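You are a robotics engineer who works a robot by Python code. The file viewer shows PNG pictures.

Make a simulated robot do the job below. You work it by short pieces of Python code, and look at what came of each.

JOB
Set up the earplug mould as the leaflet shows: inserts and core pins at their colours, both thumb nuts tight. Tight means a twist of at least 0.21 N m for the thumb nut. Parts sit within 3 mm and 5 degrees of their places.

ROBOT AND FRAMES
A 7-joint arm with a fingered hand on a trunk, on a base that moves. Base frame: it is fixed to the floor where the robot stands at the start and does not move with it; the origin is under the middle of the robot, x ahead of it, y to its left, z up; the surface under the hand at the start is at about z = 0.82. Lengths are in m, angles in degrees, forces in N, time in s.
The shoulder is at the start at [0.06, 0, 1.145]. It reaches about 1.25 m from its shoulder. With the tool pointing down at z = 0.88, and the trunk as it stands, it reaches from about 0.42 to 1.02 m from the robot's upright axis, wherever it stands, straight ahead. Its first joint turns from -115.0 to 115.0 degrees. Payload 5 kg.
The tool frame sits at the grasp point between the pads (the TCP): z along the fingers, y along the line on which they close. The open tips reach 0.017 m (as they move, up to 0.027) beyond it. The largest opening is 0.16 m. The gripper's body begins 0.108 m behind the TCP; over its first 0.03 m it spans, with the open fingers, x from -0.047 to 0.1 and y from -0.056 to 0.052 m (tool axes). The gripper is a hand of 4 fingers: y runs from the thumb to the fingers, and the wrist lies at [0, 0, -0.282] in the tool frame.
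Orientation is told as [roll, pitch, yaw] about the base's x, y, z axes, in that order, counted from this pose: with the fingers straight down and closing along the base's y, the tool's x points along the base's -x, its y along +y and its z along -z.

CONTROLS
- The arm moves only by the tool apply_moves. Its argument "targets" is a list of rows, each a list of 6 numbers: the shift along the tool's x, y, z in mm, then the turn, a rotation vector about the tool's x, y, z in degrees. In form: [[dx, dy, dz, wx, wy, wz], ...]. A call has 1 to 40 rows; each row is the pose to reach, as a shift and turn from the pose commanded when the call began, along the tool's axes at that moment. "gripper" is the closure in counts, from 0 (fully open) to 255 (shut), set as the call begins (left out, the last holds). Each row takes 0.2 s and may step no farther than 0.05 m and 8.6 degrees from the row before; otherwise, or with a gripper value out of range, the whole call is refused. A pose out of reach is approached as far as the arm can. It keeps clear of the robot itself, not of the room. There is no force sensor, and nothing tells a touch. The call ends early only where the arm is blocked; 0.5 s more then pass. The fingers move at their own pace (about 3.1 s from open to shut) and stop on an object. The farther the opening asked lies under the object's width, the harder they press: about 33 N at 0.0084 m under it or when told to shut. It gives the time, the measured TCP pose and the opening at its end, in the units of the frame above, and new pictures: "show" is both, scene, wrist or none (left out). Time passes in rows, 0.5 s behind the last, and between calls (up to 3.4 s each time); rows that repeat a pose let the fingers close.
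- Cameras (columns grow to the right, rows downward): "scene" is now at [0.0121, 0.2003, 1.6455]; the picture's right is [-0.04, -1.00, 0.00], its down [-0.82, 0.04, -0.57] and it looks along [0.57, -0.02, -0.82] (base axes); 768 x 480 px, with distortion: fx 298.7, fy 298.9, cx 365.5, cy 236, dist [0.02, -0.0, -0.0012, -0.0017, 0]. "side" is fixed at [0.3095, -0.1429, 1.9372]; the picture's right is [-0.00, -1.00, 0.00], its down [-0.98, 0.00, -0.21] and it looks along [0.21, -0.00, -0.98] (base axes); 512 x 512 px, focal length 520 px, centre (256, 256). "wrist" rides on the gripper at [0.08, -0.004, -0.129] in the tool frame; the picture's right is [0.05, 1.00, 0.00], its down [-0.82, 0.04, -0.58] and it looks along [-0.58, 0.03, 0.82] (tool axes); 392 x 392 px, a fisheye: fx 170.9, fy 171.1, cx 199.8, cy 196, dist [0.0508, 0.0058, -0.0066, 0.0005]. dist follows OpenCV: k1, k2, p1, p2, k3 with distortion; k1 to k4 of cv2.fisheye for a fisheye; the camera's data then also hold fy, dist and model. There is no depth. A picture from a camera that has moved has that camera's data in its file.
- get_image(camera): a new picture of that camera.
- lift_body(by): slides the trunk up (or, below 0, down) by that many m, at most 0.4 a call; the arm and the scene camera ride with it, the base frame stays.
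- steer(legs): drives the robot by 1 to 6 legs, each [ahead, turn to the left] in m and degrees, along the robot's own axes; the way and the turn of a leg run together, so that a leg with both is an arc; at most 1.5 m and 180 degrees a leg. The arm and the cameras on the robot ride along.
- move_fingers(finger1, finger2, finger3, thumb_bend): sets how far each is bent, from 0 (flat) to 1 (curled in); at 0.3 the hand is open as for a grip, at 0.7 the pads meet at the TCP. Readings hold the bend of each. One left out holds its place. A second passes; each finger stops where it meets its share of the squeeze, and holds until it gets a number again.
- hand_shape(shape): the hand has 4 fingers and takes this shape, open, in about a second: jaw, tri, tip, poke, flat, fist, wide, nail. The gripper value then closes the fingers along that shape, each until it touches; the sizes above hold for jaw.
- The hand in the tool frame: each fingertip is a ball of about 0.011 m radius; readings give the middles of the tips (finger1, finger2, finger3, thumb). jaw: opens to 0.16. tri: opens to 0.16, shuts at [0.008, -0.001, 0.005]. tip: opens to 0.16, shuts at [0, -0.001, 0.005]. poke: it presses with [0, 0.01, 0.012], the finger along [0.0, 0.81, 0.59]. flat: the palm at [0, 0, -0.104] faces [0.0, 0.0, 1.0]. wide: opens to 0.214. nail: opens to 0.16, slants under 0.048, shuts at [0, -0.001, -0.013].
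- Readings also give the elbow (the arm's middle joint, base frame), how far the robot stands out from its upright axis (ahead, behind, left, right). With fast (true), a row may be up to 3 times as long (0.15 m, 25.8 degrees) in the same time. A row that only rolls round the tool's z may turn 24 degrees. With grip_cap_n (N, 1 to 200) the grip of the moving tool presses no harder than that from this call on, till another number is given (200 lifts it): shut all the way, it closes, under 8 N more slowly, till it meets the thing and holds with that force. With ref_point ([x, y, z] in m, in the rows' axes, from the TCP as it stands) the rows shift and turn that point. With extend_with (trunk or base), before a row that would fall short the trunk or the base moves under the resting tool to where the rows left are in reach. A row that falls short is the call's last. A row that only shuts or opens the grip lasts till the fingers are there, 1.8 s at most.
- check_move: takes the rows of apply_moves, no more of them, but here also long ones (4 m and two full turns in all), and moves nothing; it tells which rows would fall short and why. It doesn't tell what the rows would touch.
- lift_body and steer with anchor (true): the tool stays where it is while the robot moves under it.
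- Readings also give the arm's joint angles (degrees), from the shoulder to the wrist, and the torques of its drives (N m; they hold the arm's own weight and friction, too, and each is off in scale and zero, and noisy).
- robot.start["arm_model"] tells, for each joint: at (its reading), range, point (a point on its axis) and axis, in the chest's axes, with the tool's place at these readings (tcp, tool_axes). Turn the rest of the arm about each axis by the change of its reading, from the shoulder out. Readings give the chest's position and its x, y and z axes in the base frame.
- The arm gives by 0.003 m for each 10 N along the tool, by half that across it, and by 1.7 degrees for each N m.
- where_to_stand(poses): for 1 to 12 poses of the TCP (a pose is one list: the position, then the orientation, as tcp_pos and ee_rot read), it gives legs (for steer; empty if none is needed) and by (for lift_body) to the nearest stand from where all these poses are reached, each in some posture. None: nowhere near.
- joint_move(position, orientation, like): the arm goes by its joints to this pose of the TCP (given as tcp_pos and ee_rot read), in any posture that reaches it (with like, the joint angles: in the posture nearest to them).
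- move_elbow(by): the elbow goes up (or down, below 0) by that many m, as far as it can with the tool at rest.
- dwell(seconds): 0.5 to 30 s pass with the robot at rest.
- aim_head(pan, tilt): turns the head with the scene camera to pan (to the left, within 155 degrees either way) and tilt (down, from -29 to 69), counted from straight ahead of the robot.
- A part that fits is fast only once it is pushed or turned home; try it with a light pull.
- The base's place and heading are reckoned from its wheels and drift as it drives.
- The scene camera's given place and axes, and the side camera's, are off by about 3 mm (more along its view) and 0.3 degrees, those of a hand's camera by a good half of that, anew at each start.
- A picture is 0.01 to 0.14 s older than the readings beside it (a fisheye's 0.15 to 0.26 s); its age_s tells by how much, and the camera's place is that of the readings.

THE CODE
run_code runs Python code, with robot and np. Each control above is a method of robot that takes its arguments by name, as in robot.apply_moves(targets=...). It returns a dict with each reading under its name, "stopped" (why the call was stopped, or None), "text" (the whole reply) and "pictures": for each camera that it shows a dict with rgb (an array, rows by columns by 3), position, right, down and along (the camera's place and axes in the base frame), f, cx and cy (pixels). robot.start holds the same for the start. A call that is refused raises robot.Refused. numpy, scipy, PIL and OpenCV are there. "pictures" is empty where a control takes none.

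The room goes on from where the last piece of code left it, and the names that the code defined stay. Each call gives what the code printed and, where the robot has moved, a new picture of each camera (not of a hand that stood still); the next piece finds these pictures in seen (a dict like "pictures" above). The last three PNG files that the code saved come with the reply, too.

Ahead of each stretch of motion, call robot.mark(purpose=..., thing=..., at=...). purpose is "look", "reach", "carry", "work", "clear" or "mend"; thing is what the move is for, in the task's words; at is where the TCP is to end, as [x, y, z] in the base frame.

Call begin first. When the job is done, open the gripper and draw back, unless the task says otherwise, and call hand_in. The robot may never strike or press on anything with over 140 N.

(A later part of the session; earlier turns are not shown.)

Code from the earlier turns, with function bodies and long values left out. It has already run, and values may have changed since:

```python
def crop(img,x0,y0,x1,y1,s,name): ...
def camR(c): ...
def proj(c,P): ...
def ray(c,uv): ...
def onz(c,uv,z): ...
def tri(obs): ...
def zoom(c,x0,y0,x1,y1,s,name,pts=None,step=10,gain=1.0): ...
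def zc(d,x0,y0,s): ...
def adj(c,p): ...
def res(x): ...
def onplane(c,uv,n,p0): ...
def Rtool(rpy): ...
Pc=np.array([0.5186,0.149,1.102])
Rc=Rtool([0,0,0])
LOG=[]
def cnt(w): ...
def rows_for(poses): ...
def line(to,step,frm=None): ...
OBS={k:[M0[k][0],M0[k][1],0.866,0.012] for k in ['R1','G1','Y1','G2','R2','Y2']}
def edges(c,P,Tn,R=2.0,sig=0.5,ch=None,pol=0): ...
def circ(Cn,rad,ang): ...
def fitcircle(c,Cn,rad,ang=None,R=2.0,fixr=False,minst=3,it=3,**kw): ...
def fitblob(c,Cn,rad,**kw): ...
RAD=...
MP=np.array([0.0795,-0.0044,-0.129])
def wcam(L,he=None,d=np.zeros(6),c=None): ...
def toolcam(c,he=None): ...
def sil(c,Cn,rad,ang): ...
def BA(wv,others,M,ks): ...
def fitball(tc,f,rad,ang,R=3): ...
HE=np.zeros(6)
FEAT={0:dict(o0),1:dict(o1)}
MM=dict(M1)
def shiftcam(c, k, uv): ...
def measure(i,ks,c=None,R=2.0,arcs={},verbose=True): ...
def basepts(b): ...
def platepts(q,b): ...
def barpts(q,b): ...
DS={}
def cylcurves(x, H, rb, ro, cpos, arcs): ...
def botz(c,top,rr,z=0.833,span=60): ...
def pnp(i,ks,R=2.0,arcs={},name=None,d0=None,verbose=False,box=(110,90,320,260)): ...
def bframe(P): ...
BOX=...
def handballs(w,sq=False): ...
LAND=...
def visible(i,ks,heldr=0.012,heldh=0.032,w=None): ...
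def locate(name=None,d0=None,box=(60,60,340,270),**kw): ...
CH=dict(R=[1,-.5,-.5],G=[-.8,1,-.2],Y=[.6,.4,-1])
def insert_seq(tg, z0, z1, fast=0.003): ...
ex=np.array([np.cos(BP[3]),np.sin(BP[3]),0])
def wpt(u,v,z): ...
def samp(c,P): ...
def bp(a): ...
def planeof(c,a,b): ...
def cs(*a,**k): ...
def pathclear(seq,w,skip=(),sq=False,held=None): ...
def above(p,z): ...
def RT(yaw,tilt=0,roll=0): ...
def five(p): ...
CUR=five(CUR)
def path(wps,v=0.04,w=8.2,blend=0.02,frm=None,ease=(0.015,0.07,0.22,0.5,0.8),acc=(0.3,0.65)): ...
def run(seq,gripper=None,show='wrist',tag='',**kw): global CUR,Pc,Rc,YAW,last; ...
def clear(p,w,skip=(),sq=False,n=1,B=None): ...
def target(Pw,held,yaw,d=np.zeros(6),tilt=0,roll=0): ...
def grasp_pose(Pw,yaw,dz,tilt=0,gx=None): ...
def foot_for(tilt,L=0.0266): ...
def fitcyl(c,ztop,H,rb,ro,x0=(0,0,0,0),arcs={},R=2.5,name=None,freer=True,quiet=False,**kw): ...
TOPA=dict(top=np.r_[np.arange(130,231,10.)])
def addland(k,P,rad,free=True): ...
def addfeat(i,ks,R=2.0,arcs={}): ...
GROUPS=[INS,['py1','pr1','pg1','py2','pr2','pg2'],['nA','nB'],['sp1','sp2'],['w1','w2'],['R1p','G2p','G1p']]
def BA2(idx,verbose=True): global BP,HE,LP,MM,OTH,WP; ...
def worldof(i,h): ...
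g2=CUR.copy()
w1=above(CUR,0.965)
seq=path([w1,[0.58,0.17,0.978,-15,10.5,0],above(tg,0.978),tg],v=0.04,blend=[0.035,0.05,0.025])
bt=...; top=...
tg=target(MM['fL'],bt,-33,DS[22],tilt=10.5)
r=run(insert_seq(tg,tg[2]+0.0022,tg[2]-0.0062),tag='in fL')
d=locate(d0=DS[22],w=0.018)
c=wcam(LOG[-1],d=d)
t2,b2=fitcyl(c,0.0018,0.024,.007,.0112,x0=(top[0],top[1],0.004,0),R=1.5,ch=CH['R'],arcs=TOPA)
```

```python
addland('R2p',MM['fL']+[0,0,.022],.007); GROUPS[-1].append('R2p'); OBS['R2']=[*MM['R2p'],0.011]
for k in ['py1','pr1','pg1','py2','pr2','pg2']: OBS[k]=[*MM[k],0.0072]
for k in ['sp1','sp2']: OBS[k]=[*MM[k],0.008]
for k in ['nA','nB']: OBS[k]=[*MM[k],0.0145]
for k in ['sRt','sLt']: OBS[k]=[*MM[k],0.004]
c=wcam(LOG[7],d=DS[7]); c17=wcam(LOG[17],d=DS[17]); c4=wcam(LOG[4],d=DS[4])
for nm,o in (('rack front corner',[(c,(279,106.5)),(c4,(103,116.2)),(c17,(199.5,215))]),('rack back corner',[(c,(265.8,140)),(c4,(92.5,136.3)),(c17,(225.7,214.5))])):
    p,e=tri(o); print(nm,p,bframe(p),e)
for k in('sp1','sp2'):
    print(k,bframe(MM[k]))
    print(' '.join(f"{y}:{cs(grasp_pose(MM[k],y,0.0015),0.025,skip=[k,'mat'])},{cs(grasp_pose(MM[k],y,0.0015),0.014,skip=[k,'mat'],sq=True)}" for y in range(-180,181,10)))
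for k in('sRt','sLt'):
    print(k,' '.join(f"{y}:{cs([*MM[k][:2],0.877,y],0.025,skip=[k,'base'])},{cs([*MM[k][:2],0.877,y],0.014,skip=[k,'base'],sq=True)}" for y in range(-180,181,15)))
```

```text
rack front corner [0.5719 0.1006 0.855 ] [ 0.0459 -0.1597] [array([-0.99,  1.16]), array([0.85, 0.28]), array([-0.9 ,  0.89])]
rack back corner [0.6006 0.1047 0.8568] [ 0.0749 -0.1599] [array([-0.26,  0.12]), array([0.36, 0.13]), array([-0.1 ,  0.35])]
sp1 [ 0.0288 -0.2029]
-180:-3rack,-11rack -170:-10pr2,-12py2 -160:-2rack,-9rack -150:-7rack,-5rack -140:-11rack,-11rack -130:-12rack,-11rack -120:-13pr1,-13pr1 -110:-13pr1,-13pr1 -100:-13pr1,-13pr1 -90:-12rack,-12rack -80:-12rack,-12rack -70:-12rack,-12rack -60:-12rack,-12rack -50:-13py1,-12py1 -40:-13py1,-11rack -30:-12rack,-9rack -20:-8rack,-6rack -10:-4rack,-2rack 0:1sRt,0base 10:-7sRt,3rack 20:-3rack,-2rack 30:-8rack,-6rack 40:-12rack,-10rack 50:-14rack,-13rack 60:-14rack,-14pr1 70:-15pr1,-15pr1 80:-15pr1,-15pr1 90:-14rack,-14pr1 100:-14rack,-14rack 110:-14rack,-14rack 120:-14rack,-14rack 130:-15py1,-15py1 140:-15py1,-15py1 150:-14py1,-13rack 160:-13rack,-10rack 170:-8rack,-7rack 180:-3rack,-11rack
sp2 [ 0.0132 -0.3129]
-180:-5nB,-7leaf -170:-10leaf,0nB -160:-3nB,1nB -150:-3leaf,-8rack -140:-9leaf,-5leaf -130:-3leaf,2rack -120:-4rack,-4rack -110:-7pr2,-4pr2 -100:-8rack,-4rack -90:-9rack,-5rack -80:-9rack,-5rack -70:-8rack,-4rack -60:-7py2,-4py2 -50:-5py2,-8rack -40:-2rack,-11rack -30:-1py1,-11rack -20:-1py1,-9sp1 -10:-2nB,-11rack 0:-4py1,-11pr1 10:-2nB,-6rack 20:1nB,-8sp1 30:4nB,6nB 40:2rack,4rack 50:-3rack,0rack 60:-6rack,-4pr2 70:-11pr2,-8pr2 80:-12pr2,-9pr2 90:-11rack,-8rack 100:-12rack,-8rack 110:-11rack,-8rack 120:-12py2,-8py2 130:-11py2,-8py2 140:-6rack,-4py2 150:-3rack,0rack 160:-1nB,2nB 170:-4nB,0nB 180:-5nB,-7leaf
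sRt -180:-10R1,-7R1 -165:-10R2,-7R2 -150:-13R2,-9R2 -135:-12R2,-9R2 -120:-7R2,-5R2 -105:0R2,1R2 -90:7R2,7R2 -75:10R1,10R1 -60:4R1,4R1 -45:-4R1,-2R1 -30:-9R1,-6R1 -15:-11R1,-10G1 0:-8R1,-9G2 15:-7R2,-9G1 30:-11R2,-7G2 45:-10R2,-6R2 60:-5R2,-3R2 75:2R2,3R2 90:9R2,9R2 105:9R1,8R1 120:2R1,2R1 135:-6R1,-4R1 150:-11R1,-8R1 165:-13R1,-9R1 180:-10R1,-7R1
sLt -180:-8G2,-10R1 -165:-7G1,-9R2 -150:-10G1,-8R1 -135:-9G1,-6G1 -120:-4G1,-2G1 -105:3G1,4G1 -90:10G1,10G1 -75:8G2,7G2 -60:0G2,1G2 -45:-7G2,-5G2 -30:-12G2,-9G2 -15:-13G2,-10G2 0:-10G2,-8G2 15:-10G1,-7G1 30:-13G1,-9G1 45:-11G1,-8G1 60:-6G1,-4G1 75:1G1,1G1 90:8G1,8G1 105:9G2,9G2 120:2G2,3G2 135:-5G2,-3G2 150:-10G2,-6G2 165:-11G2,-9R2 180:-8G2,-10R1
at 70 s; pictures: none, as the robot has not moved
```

```python
BOX['rack']=[.0455,.0755,-.388,-.160,.856]
def mn(k,y,t,dz=0.002,w=0.024,sqs=(False,True)):
    return min(clear(grasp_pose(MM[k],y,dz,t),0.014 if sq else w,skip=[k,'mat'],sq=sq)[0] for sq in sqs)
for k,ys in(('sp1',range(-2,34,3)),('sp2',range(20,50,3))):
    for t in(0,5,10,15): print(k,t,' '.join(f"{y}:{mn(k,y,t,sqs=(False,))}{mn(k,y,t,sqs=(True,))}".replace("'",'').replace(', ','') for y in ys))
```

```text
sp1 0 -2:(1rack)(0base) 1:(-1sRt)(1base) 4:(-7sRt)(2base) 7:(-11sRt)(3base) 10:(-7sRt)(3rack) 13:(-1sRt)(2rack) 16:(0rack)(1rack) 19:(-1rack)(-1rack) 22:(-3rack)(-2rack) 25:(-5rack)(-3rack) 28:(-6rack)(-4rack) 31:(-7rack)(-6rack)
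sp1 5 -2:(2rack)(0base) 1:(-3sRt)(1base) 4:(-9sRt)(2base) 7:(-11sRt)(3base) 10:(-6sRt)(4rack) 13:(0sRt)(3rack) 16:(1rack)(1rack) 19:(-1rack)(0rack) 22:(-2rack)(-1rack) 25:(-4rack)(-3rack) 28:(-5rack)(-4rack) 31:(-8sRt)(-5rack)
sp1 10 -2:(-1base)(0base) 1:(-4sRt)(1base) 4:(-10sRt)(2base) 7:(-11sRt)(3base) 10:(-5sRt)(5rack) 13:(-1base)(3rack) 16:(-1base)(2rack) 19:(-1base)(1rack) 22:(-2rack)(-1rack) 25:(-3rack)(-2rack) 28:(-5rack)(-3rack) 31:(-9sRt)(-4rack)
sp1 15 -2:(-4base)(0base) 1:(-6sRt)(1base) 4:(-11sRt)(2base) 7:(-10sRt)(3base) 10:(-4sRt)(5rack) 13:(-4base)(4rack) 16:(-4base)(3rack) 19:(-4base)(1rack) 22:(-4base)(0rack) 25:(-3base)(-1rack) 28:(-6sRt)(-2rack) 31:(-10sRt)(-4rack)
sp2 0 20:(1nB)(-8sp1) 23:(2nB)(-4sp1) 26:(3nB)(0sp1) 29:(4nB)(5sp1) 32:(5nB)(7nB) 35:(5rack)(7rack) 38:(4rack)(5rack) 41:(2rack)(4rack) 44:(1rack)(3rack) 47:(0rack)(2rack)
sp2 5 20:(1nB)(-8sp1) 23:(2nB)(-4sp1) 26:(3nB)(1sp1) 29:(4nB)(6sp1) 32:(5nB)(7nB) 35:(6nB)(8rack) 38:(4rack)(6rack) 41:(3rack)(5rack) 44:(2rack)(4rack) 47:(0rack)(3rack)
sp2 10 20:(1nB)(-7sp1) 23:(2nB)(-3sp1) 26:(3nB)(1sp1) 29:(4nB)(6sp1) 32:(5nB)(7nB) 35:(6nB)(8nB) 38:(5rack)(7rack) 41:(4rack)(6rack) 44:(2rack)(5rack) 47:(1rack)(3rack)
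sp2 15 20:(1nB)(-4sp1) 23:(2nB)(-1sp1) 26:(3nB)(3sp1) 29:(4nB)(7nB) 32:(5nB)(7nB) 35:(6nB)(8nB) 38:(6rack)(8rack) 41:(5rack)(7rack) 44:(3rack)(5rack) 47:(2rack)(4rack)
at 70 s; pictures: none, as the robot has not moved
```

```python
g=grasp_pose(MM['sp1']-0.0006*ex,16,0.002,3)
w1=above(CUR,0.965); w1[4]=9
seq=[CUR]+path([w1,above(g,0.962),g],v=0.04,blend=[0.025,0.02])
if pathclear(seq,0.025,skip=['R2','sp1','mat'])>=-1:
    robot.mark(purpose="reach",thing="spacer",at=g[:3].tolist())
    r=run(seq,gripper=cnt(0.026),tag='at sp1')
    d=locate('a.png',heldr=0,box=(100,60,380,270)); c=wcam(LOG[-1]); a,rr,e,pp=fitcircle(c,MM['sp1']-[0,0,d[2]],RAD['sp1'],R=2.0); print('in tool',Rc.T@(a-Pc)*1e3,rr,e)
```

```text
min clearance (0, 'Y2', [0.489, 0.213, 0.879, -33.0, 10.5, 0.0])
24 at sp1 rows 16 t 74.0 cmd [ 0.5594  0.0549  0.8545 16.      3.      0.    ] err mm [ 0.8 -1.2  0.8] [-0.  -0.2  0.2] w 0.0263 [0.01, 0.64, 0.01, 0.63] 
pose 24 [ 0.91  0.18  0.49 -0.1  -0.17  0.06] n 4 of 4 rms px 0.18 []
in tool [-0.9019  0.0566  2.475 ] 0.0047627005370189076 0.1365329384066806
at 74 s; pictures: scene, wrist, side, a.png
```

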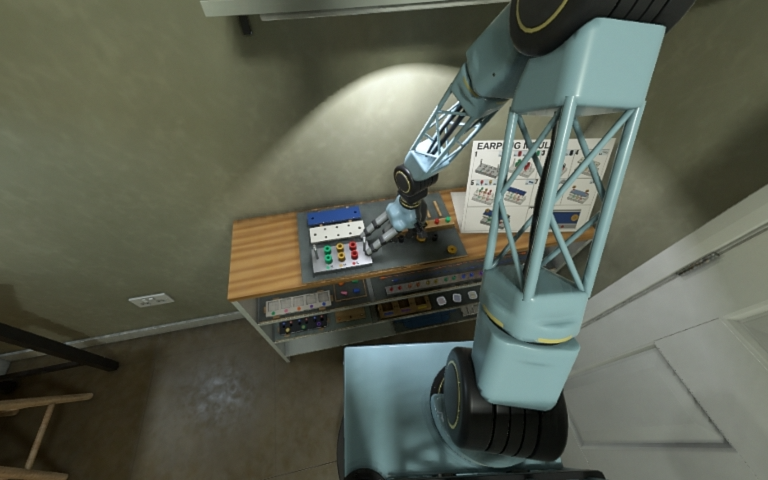

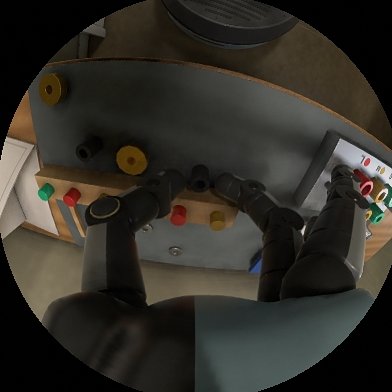

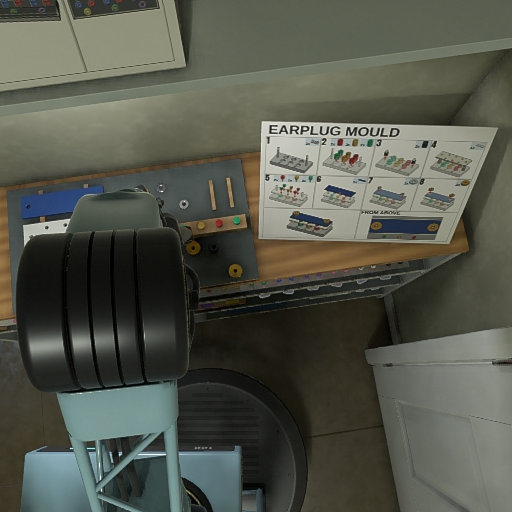

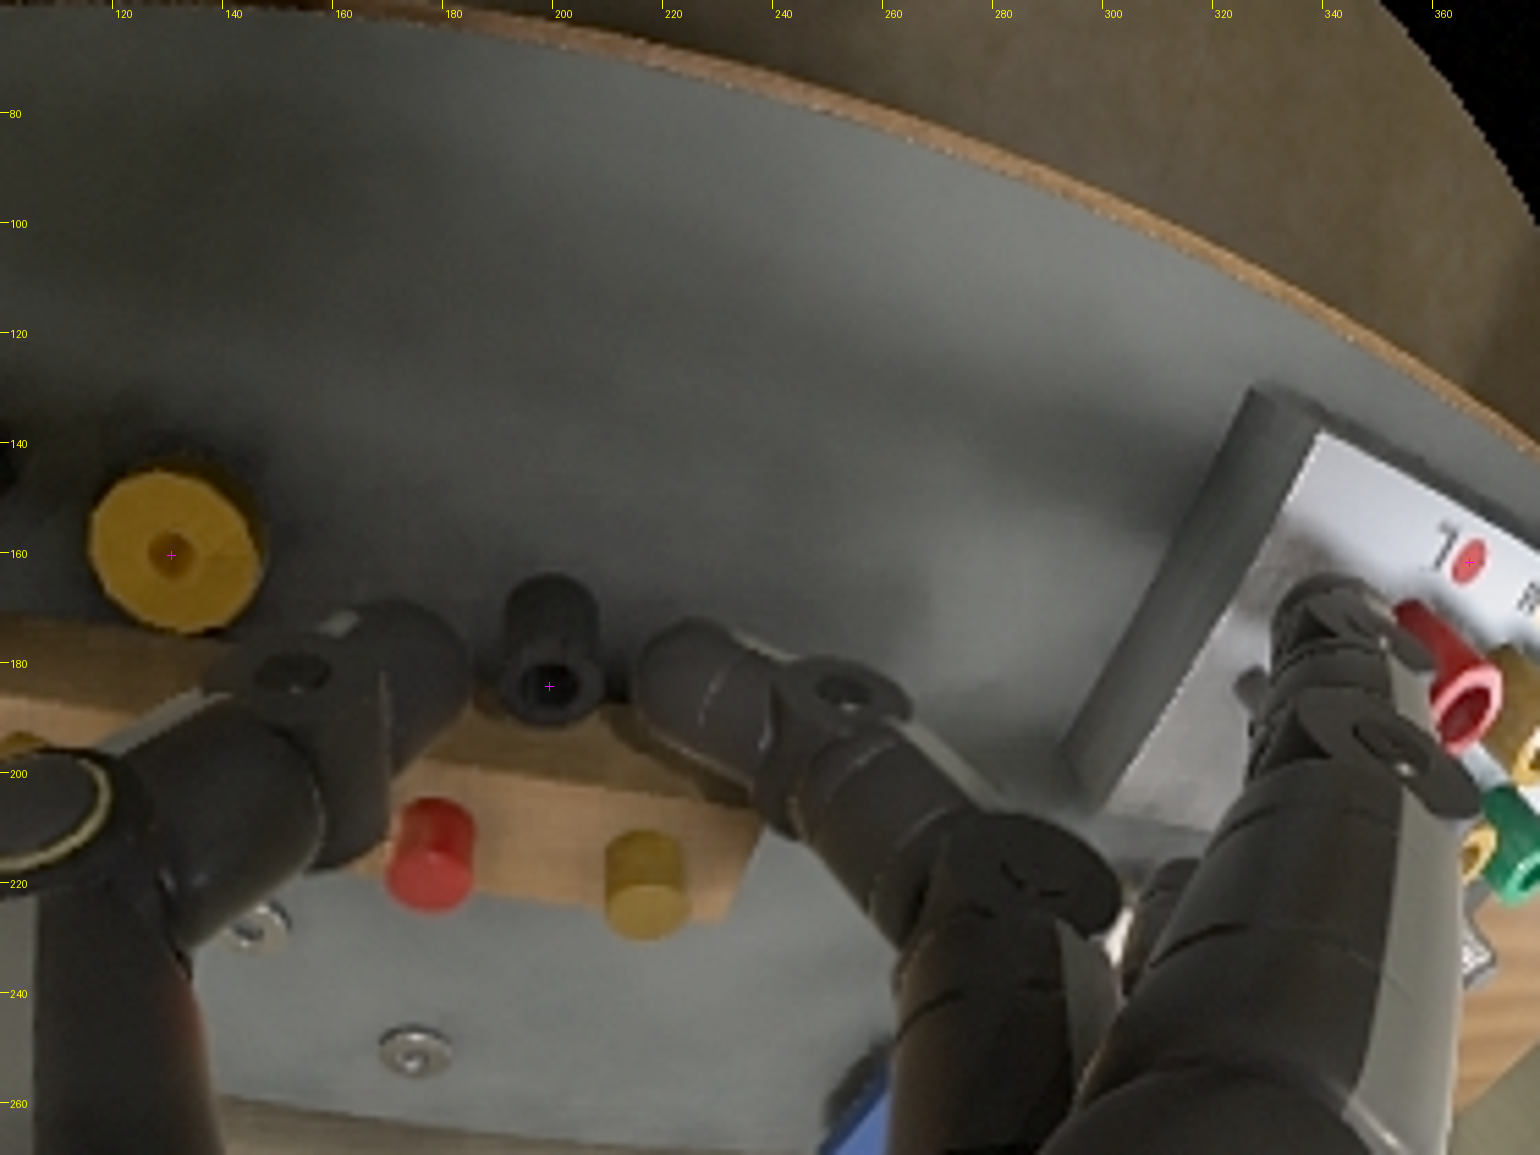

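```python
LAND.discard('sp1'); OBS.pop('sp1',None)
g2=CUR.copy(); g2[2]-=0.001
spf=np.array([-0.0012+0.0009,-0.0003,0.022])
tg=target(MM['sRt']+[0,0,0.005],spf,-78,tilt=3)
seq=[g2]*4+path([above(g2,0.968),above(tg,0.972),tg],v=0.04,blend=[0.02,0.012],frm=g2)
if pathclear(seq[5:],0.014,sq=True,held=(.008,.022),skip=['rack','base','mat'])>=-1:
    robot.mark(purpose="carry",thing="spacer",at=[float(tg[0]),float(tg[1]),0.878])
    r=run(seq,gripper=cnt(0.008),tag='pre sR'); print(r['fingertips'])
    d=locate('a.png',heldr=.009,heldh=.022,w=.014)
    top,bt=fitcyl(wcam(LOG[-1]),0.0015,0.0205,.0048,.008,x0=(-.0015,0,0.001,0),name='b.png',R=1.8)
    print('foot vs stud',(worldof(len(LOG)-1,bt)-MM['sRt'])*1e3)
```

```text
min clearance (4, 'held-sRt', [0.514, 0.18, 0.953, -78.0, 3.0, 0.0])
25 pre sR rows 23 t 79.0 cmd [  0.5139   0.1802   0.9528 -78.       3.       0.    ] err mm [ 1.5 -1.6 -0.1] [-0.3 -0.1 -0.1] w 0.0152 [0.27, 0.68, 0.27, 0.66] 
[[0.0301, 0.094, 0.0054], [-0.0004, 0.0156, 0.0058], [-0.0299, 0.0947, 0.0048], [0.0002, -0.019, 0.0026]]
pose 25 [-0.5  -1.17 -0.55 -0.08 -0.04  0.44] n 17 of 17 rms px 0.15 []
held top [-2.19  0.56  1.5 ] bot [-1.23 -0.76 21.93] tilt [ 2.7 -3.7] d [10.7 17.1] res 0.15
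foot vs stud [-0.7282 -2.2012  4.5669]
at 79 s; pictures: scene, wrist, side, a.png, b.png
```

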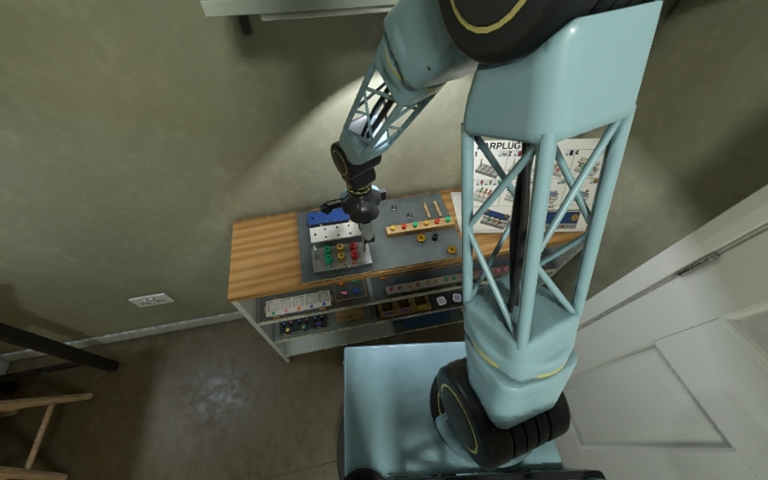

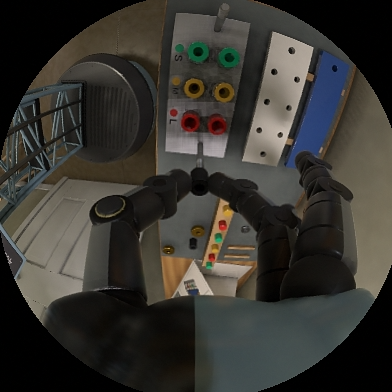

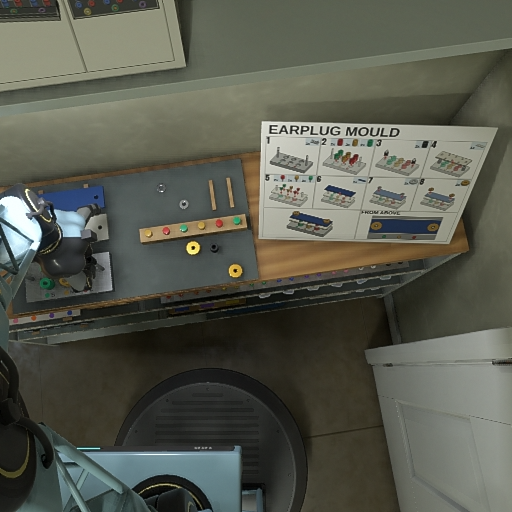

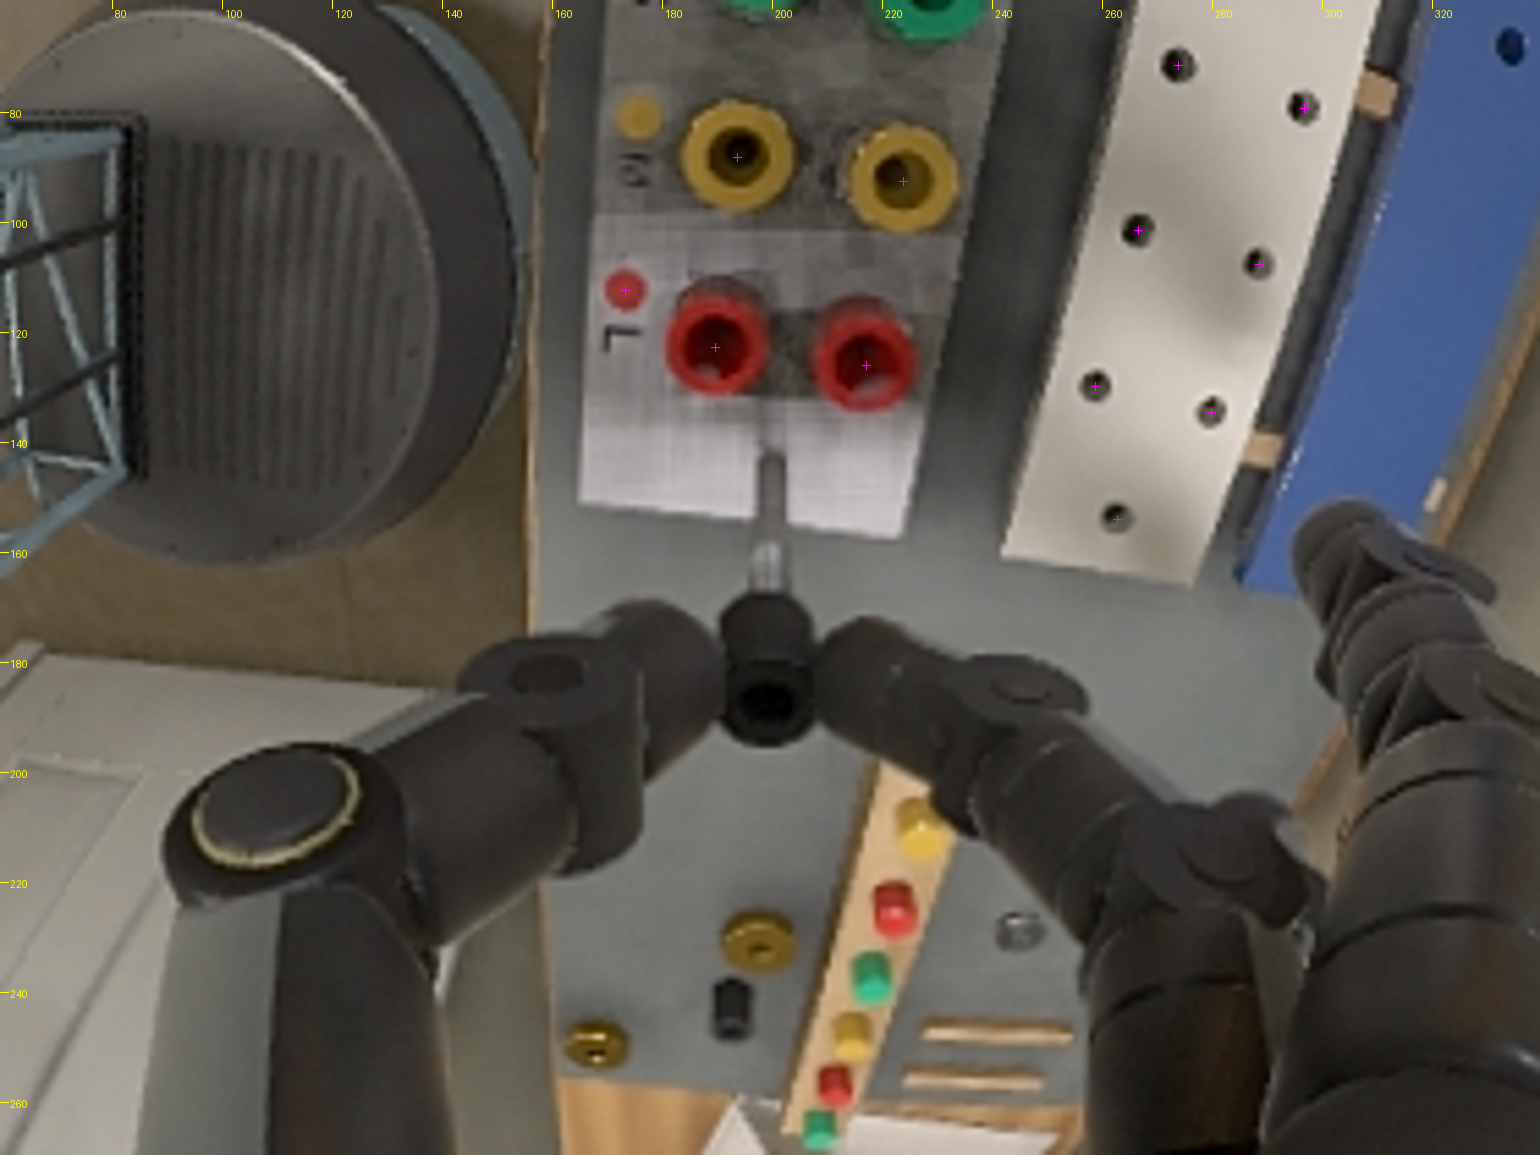

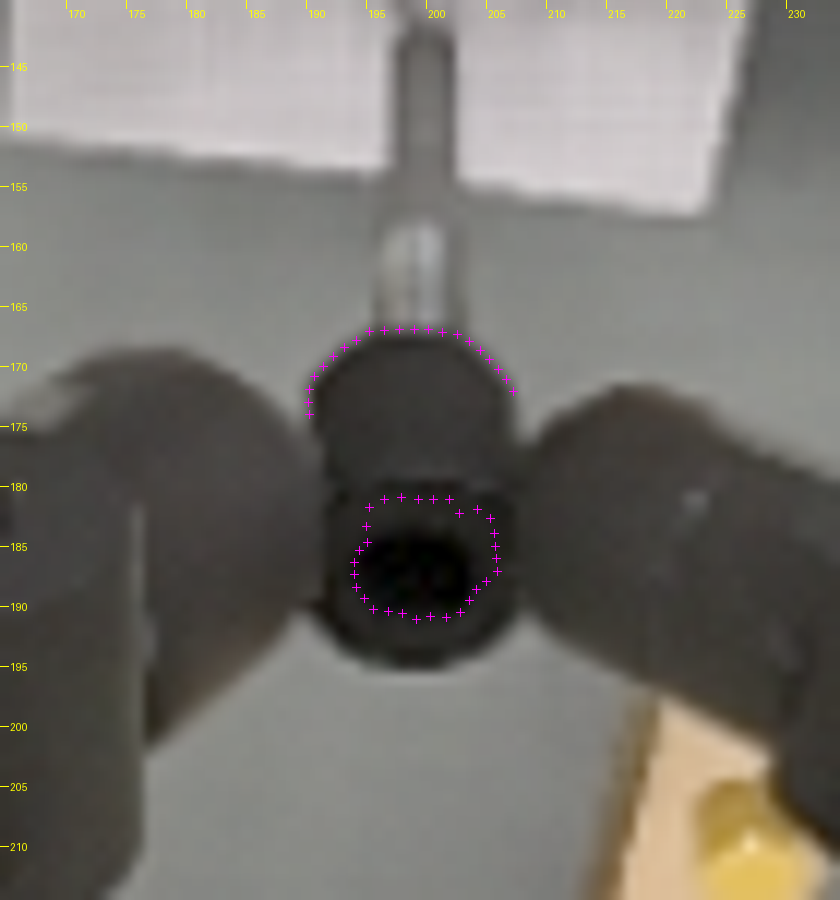

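```python
SPA=dict(top=np.arange(125,236,8.))
for i,z in((24,0.0025),(25,0.0007),(25,-0.002)):
    top,bt=fitcyl(wcam(LOG[i]),z,0.0205,0,.008,x0=(-.001 if i==24 else -.003,0,0.001,0),R=2,arcs=SPA,name='b.png' if i==25 else 'a.png')
    if i==25: print('foot vs stud',(worldof(25,bt)-MM['sRt'])*1e3)
c=wcam(LOG[25],d=DS[25]); zs=np.array([0.8535,0.87,0.89,0.905,0.915,0.9258])
zoom(c,180,135,220,200,16,'c.png',gain=1.5,step=5,pts=np.vstack([proj(c,np.c_[np.tile(MM['sRt'][:2],(6,1)),zs]),proj(c,circ([*MM['sRt'][:2],0.8535],.0035,np.arange(0,360,30.))[0])]))
print({k:(FEAT[25][k]-proj(c,MM[k])[0]).round(1).tolist() for k in FEAT[25]})
```

```text
held top [-2.53 -0.03  2.5 ] bot [ 2.68  0.19 22.32] tilt [14.7  0.7] d [ 0.  16.9] res 0.11
held top [-4.78 -0.12  0.7 ] bot [ 0.09 -0.72 20.6 ] tilt [13.7 -1.7] d [ 0.  17.2] res 0.09
foot vs stud [-0.9854 -0.8398  5.8244]
held top [-3.09 -0.19 -2.  ] bot [ 1.63 -0.8  17.94] tilt [13.3 -1.8] d [ 0.  16.6] res 0.06
foot vs stud [-1.4287  0.7886  8.403 ]
{'G1p': [0.1, -0.1], 'G2p': [-0.1, 0.1], 'R1p': [-0.2, -0.1], 'R2p': [0.2, -0.1], 'Y1p': [0.4, -0.0], 'Y2p': [0.4, -0.2], 'dG': [-0.1, 0.1], 'dR': [-0.2, -0.0], 'dY': [-0.2, 0.2], 'hL': [0.0, -0.1], 'hR': [-0.1, 0.1], 'hbL': [-0.1, -0.1], 'hbM': [0.1, -0.0], 'hbS': [0.1, 0.0], 'hfL': [-0.1, -0.0], 'hfM': [0.0, 0.1], 'hfS': [-0.0, 0.1]}
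at 79 s; pictures: a.png, b.png, c.png
```

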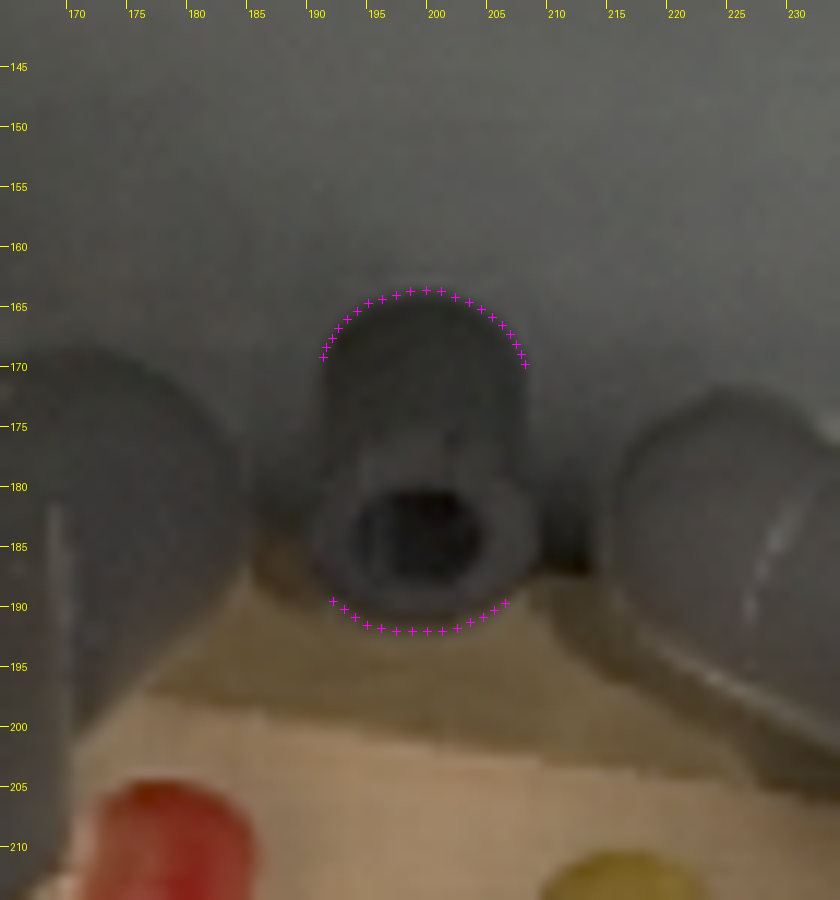

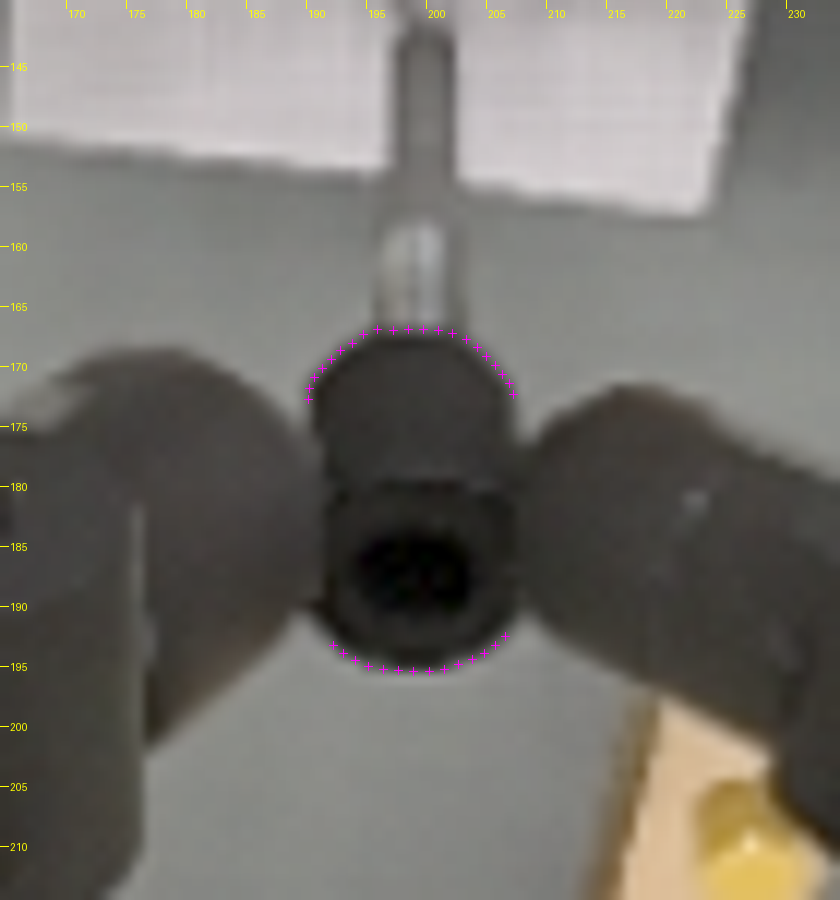

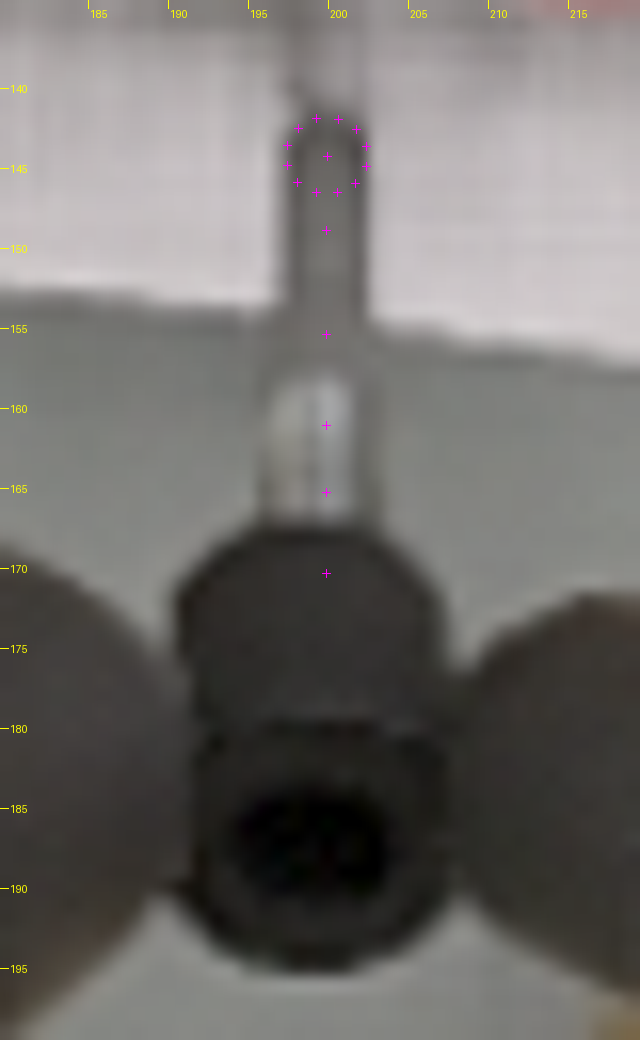

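```python
def thread_seq(tg,foot,zs,slant=(0.003,-0.001)):
    # tg: pose with the foot on the target; near the mouth follow the camera's line of sight
    v=RT(*tg[3:])@(foot-(MP+HE[:3])); k=v[:2]/-v[2]; seq=[]
    for z in zs:
        s=np.clip(z,slant[1],slant[0]) if z>-0.004 else 0
        p=tg.copy(); p[2]+=z; p[:2]-=k*s; seq.append(p)
    return seq
foot=np.array([-0.0017,-0.0006,0.0205])
tg=target(MM['sRt'],foot,-78,DS[25],tilt=3); tg[2]-=DS[25][2]*0.5
seq=thread_seq(tg,foot,[0.004,0.0025,0.001,-0.0005,-0.0022,-0.005,-0.009,-0.013,-0.015])
r=run(seq,tag='on sR')
d=locate(d0=DS[25],heldr=.009,heldh=.022,w=.014)
top,bt=fitcyl(wcam(LOG[-1]),0.0007,0.0205,0,.008,x0=(-.004,0,0.004,0),R=2,arcs=SPA,name='b.png')
```

```text
26 on sR rows 9 t 81.3 cmd [  0.5144   0.1827   0.9315 -78.       3.       0.    ] err mm [ 0.6 -0.9  0.6] [-0.3 -0.1 -0.1] w 0.0153 [0.27, 0.68, 0.27, 0.66] 
pose 26 [-0.79 -0.48 -0.48 -0.14 -0.04 -0.09] n 17 of 17 rms px 0.15 []
held top [-5.62 -0.02  0.7 ] bot [-1.11 -1.06 20.67] tilt [12.7 -3. ] d [-0.  16.4] res 0.06
at 81 s; pictures: scene, wrist, side, b.png
```

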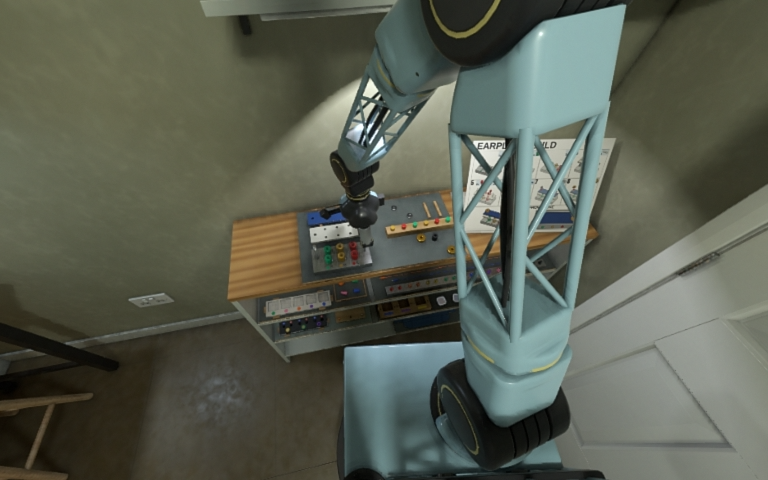

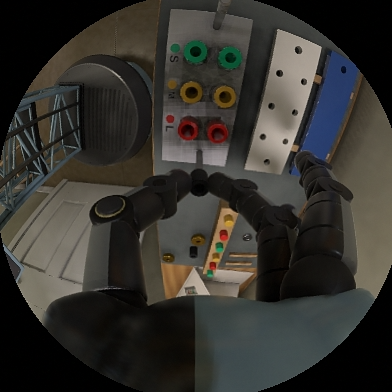

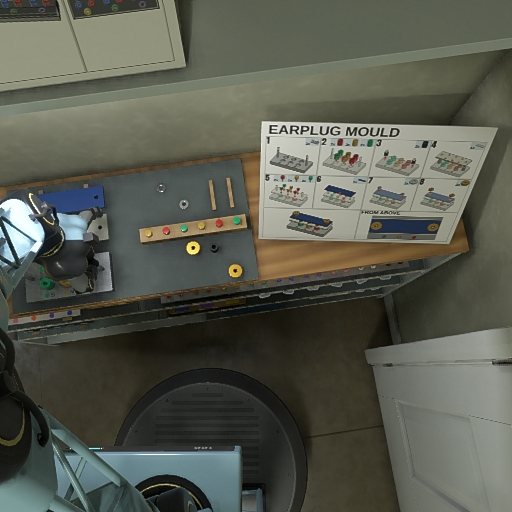

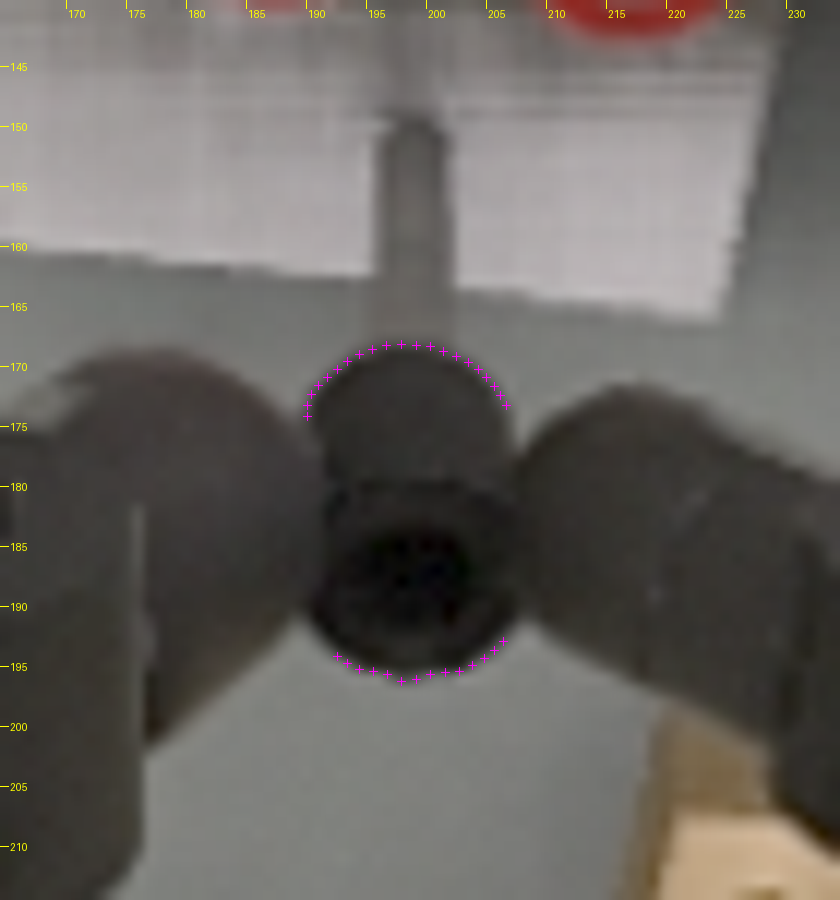

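```python
low=above(CUR,0.8765); low[:3]+=RT(CUR[3])@np.array([-0.0005,0,0])
r=run(path([low],v=0.014,ease=(0.1,0.4,0.75),acc=(0.5,)),tag='down sR')
zoom(wcam(LOG[-1]),150,130,250,215,8,'b.png',gain=1.6)
g=grasp_pose(MM['sp2'],33,0.0005,0,gx=[-0.0008,0,0])
w1=above(CUR,0.955)
seq=[CUR]+path([w1,above(g,0.955),g],v=0.04,blend=[0.015,0.03])
if abs(r['tcp_pos'][2]-Pc[2])<0.002 and pathclear(seq,0.026,skip=['sRt','sp2','mat'])>=1:
    robot.mark(purpose="reach",thing="spacer",at=g[:3].tolist())
    r=run(seq,gripper=cnt(0.026),tag='at sp2')
    d=locate('a.png',heldr=0,box=(100,60,380,270)); c=wcam(LOG[-1]); a,rr,e,pp=fitcircle(c,MM['sp2']-[0,0,d[2]],RAD['sp2'],R=2.0); print('in tool',Rc.T@(a-Pc)*1e3,rr,e)
```

```text
27 down sR rows 7 t 83.0 cmd [  0.5145   0.1822   0.8765 -78.       3.       0.    ] err mm [ 0.7  0.1 -0.6] [-0.3 -0.1 -0.1] w 0.0152 [0.27, 0.68, 0.27, 0.66] 
min clearance (4, 'nB', [0.561, -0.056, 0.853, 33.0, 0.0, 0.0])
28 at sp2 rows 23 t 88.9 cmd [ 0.5615 -0.0562  0.8531 33.      0.      0.    ] err mm [ 1.9 -1.3 -0.6] [-0.  -0.1 -0.3] w 0.0271 [0.01, 0.64, 0.01, 0.63] 
pose 28 [ 1.04  0.56 -1.73  0.03  0.   -0.27] n 2 of 2 rms px 0.06 []
in tool [ 0.3486  0.1732 -1.2272] 0.004732913622454299 0.08518292692879857
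at 89 s; pictures: scene, wrist, side, b.png, a.png
```

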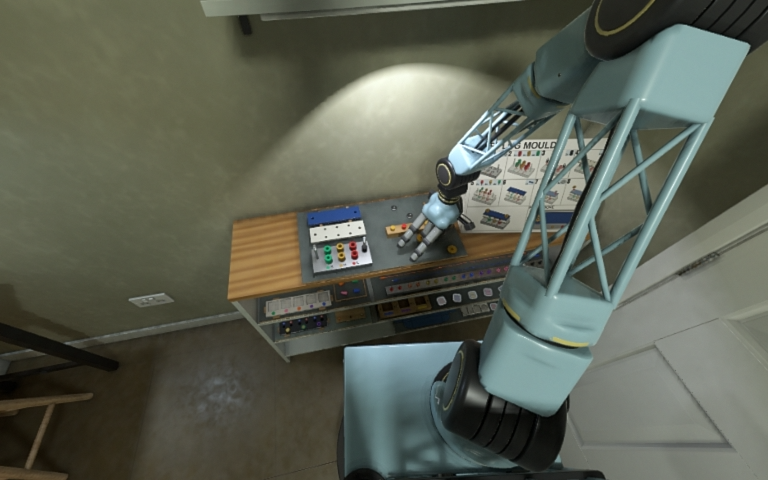

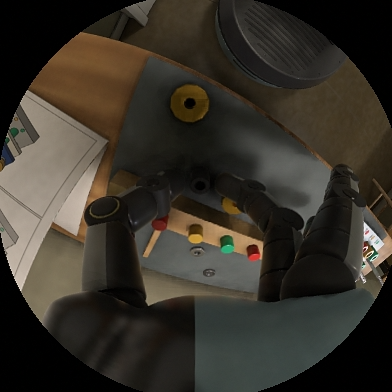

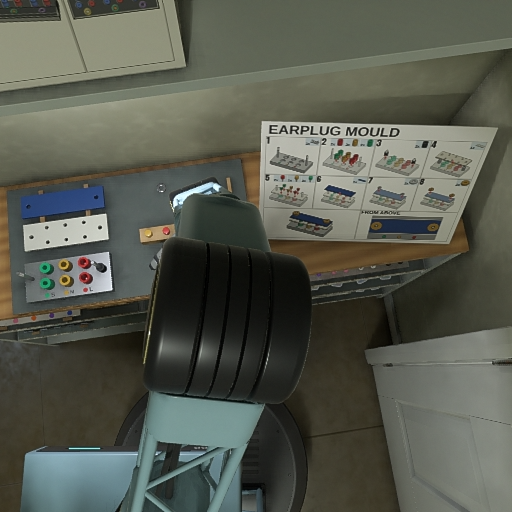

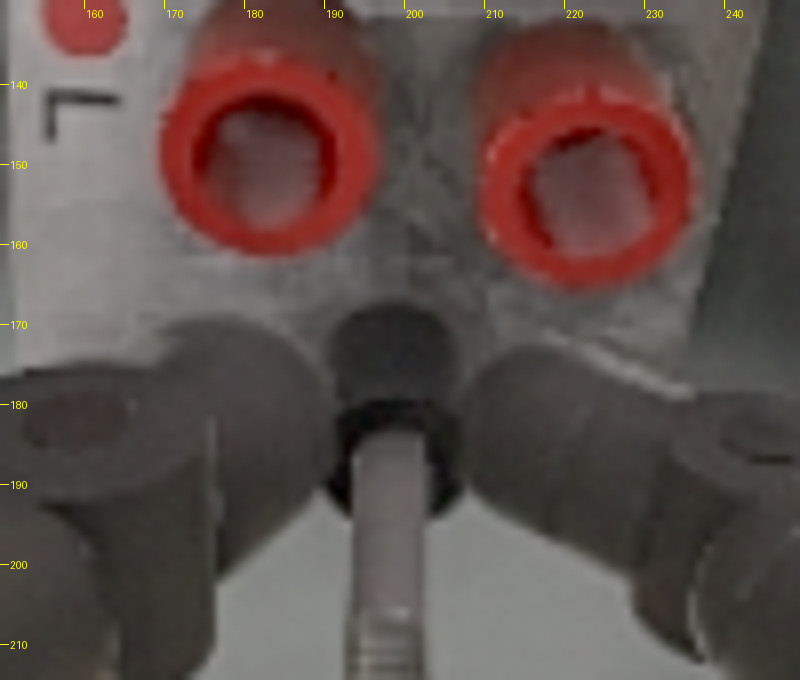

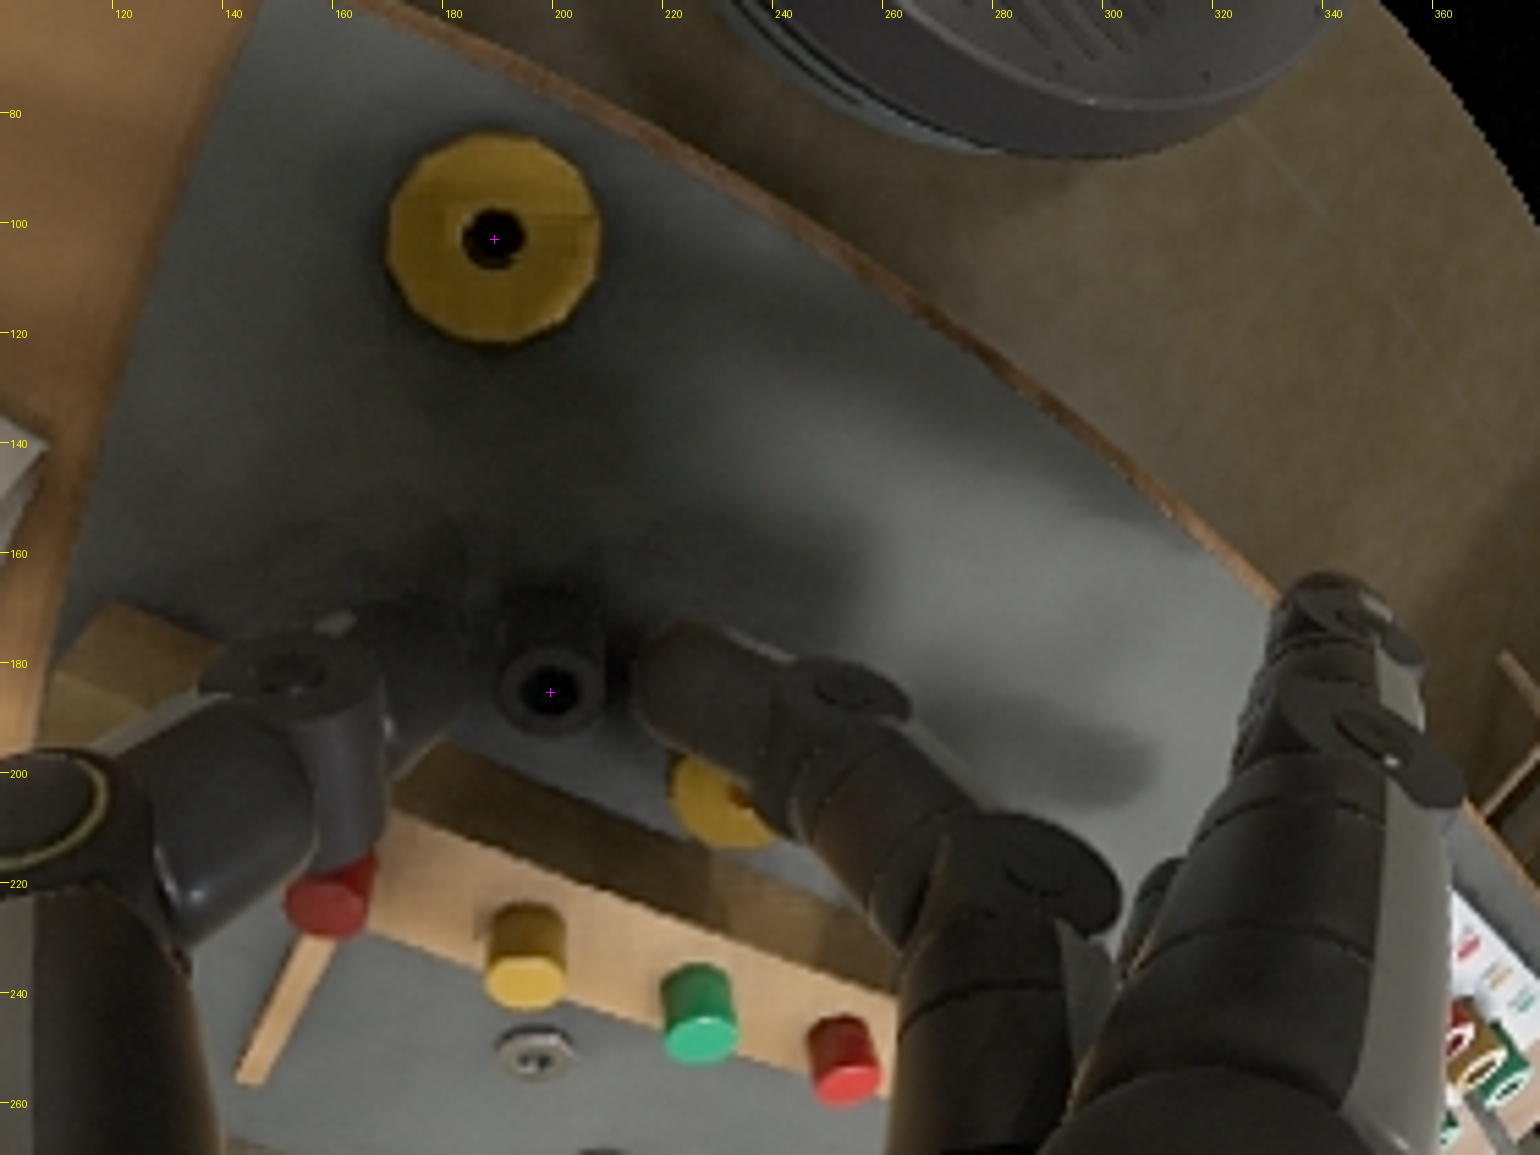

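```python
LAND.discard('sp2'); OBS.pop('sp2',None); OBS['spR']=[*MM['sRt'][:2],0.8755,0.008]
tg=target(MM['sLt']+[0,0,0.005],np.array([-0.001,-0.0006,0.020]),-84)
seq=[CUR]*2+path([above(CUR,0.935),[0.53,0.10,0.972,-25],above(tg,0.972),tg],v=0.04,blend=[0.03,0.05,0.012])
if pathclear(seq,0.014,sq=True,held=(.008,.022),skip=['mat'])>=1:
    robot.mark(purpose="carry",thing="spacer",at=[float(tg[0]),float(tg[1]),0.877])
    r=run(seq,gripper=cnt(0.008),tag='pre sL'); print(r['fingertips'])
    d=locate('a.png',heldr=.009,heldh=.022,w=.014)
    top,bt=fitcyl(wcam(LOG[-1]),-0.001,0.0205,0,.008,x0=(-.003,0,0.004,0),R=2,arcs=SPA,name='b.png')
    top,bt=fitcyl(wcam(LOG[28]),-0.0005,0.0205,0,.008,x0=(-.002,0,0.004,0),R=2,arcs=SPA)
    print(fitcircle(toolcam(r['pictures']['wrist']),[-0.001,0,-0.001],.0047,R=2)[:3])
```

```text
min clearance (3, 'held-sLt', [0.493, 0.326, 0.951, -84.0, 0.0, 0.0])
29 pre sL rows 23 t 94.5 cmd [  0.4926   0.326    0.9508 -84.       0.       0.    ] err mm [ 1.9  1.5 -0.1] [0.3 0.  0.3] w 0.0129 [0.27, 0.68, 0.26, 0.66] 
[[0.0301, 0.0953, 0.0054], [0.0001, 0.0154, 0.0061], [-0.0295, 0.0952, 0.0048], [0.0007, -0.0193, 0.0033]]
pose 29 [-0.41  0.28  1.09  0.36  0.05  0.14] n 7 of 8 rms px 0.2 ['R1p']
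held top [-2.61 -1.77 -1.  ] bot [ 1.41 -0.66 19.07] tilt [11.3  3.2] d [ 0.  16.5] res 0.09
held top [-2.26  0.77 -0.5 ] bot [ 2.22 -0.72 19.45] tilt [12.7 -4.3] d [ 0.  16.4] res 0.1
(array([-0.0008,  0.0001, -0.001 ]), np.float64(0.004859477888348944), 0.06131616158004863)
at 95 s; pictures: scene, wrist, side, a.png, b.png
```

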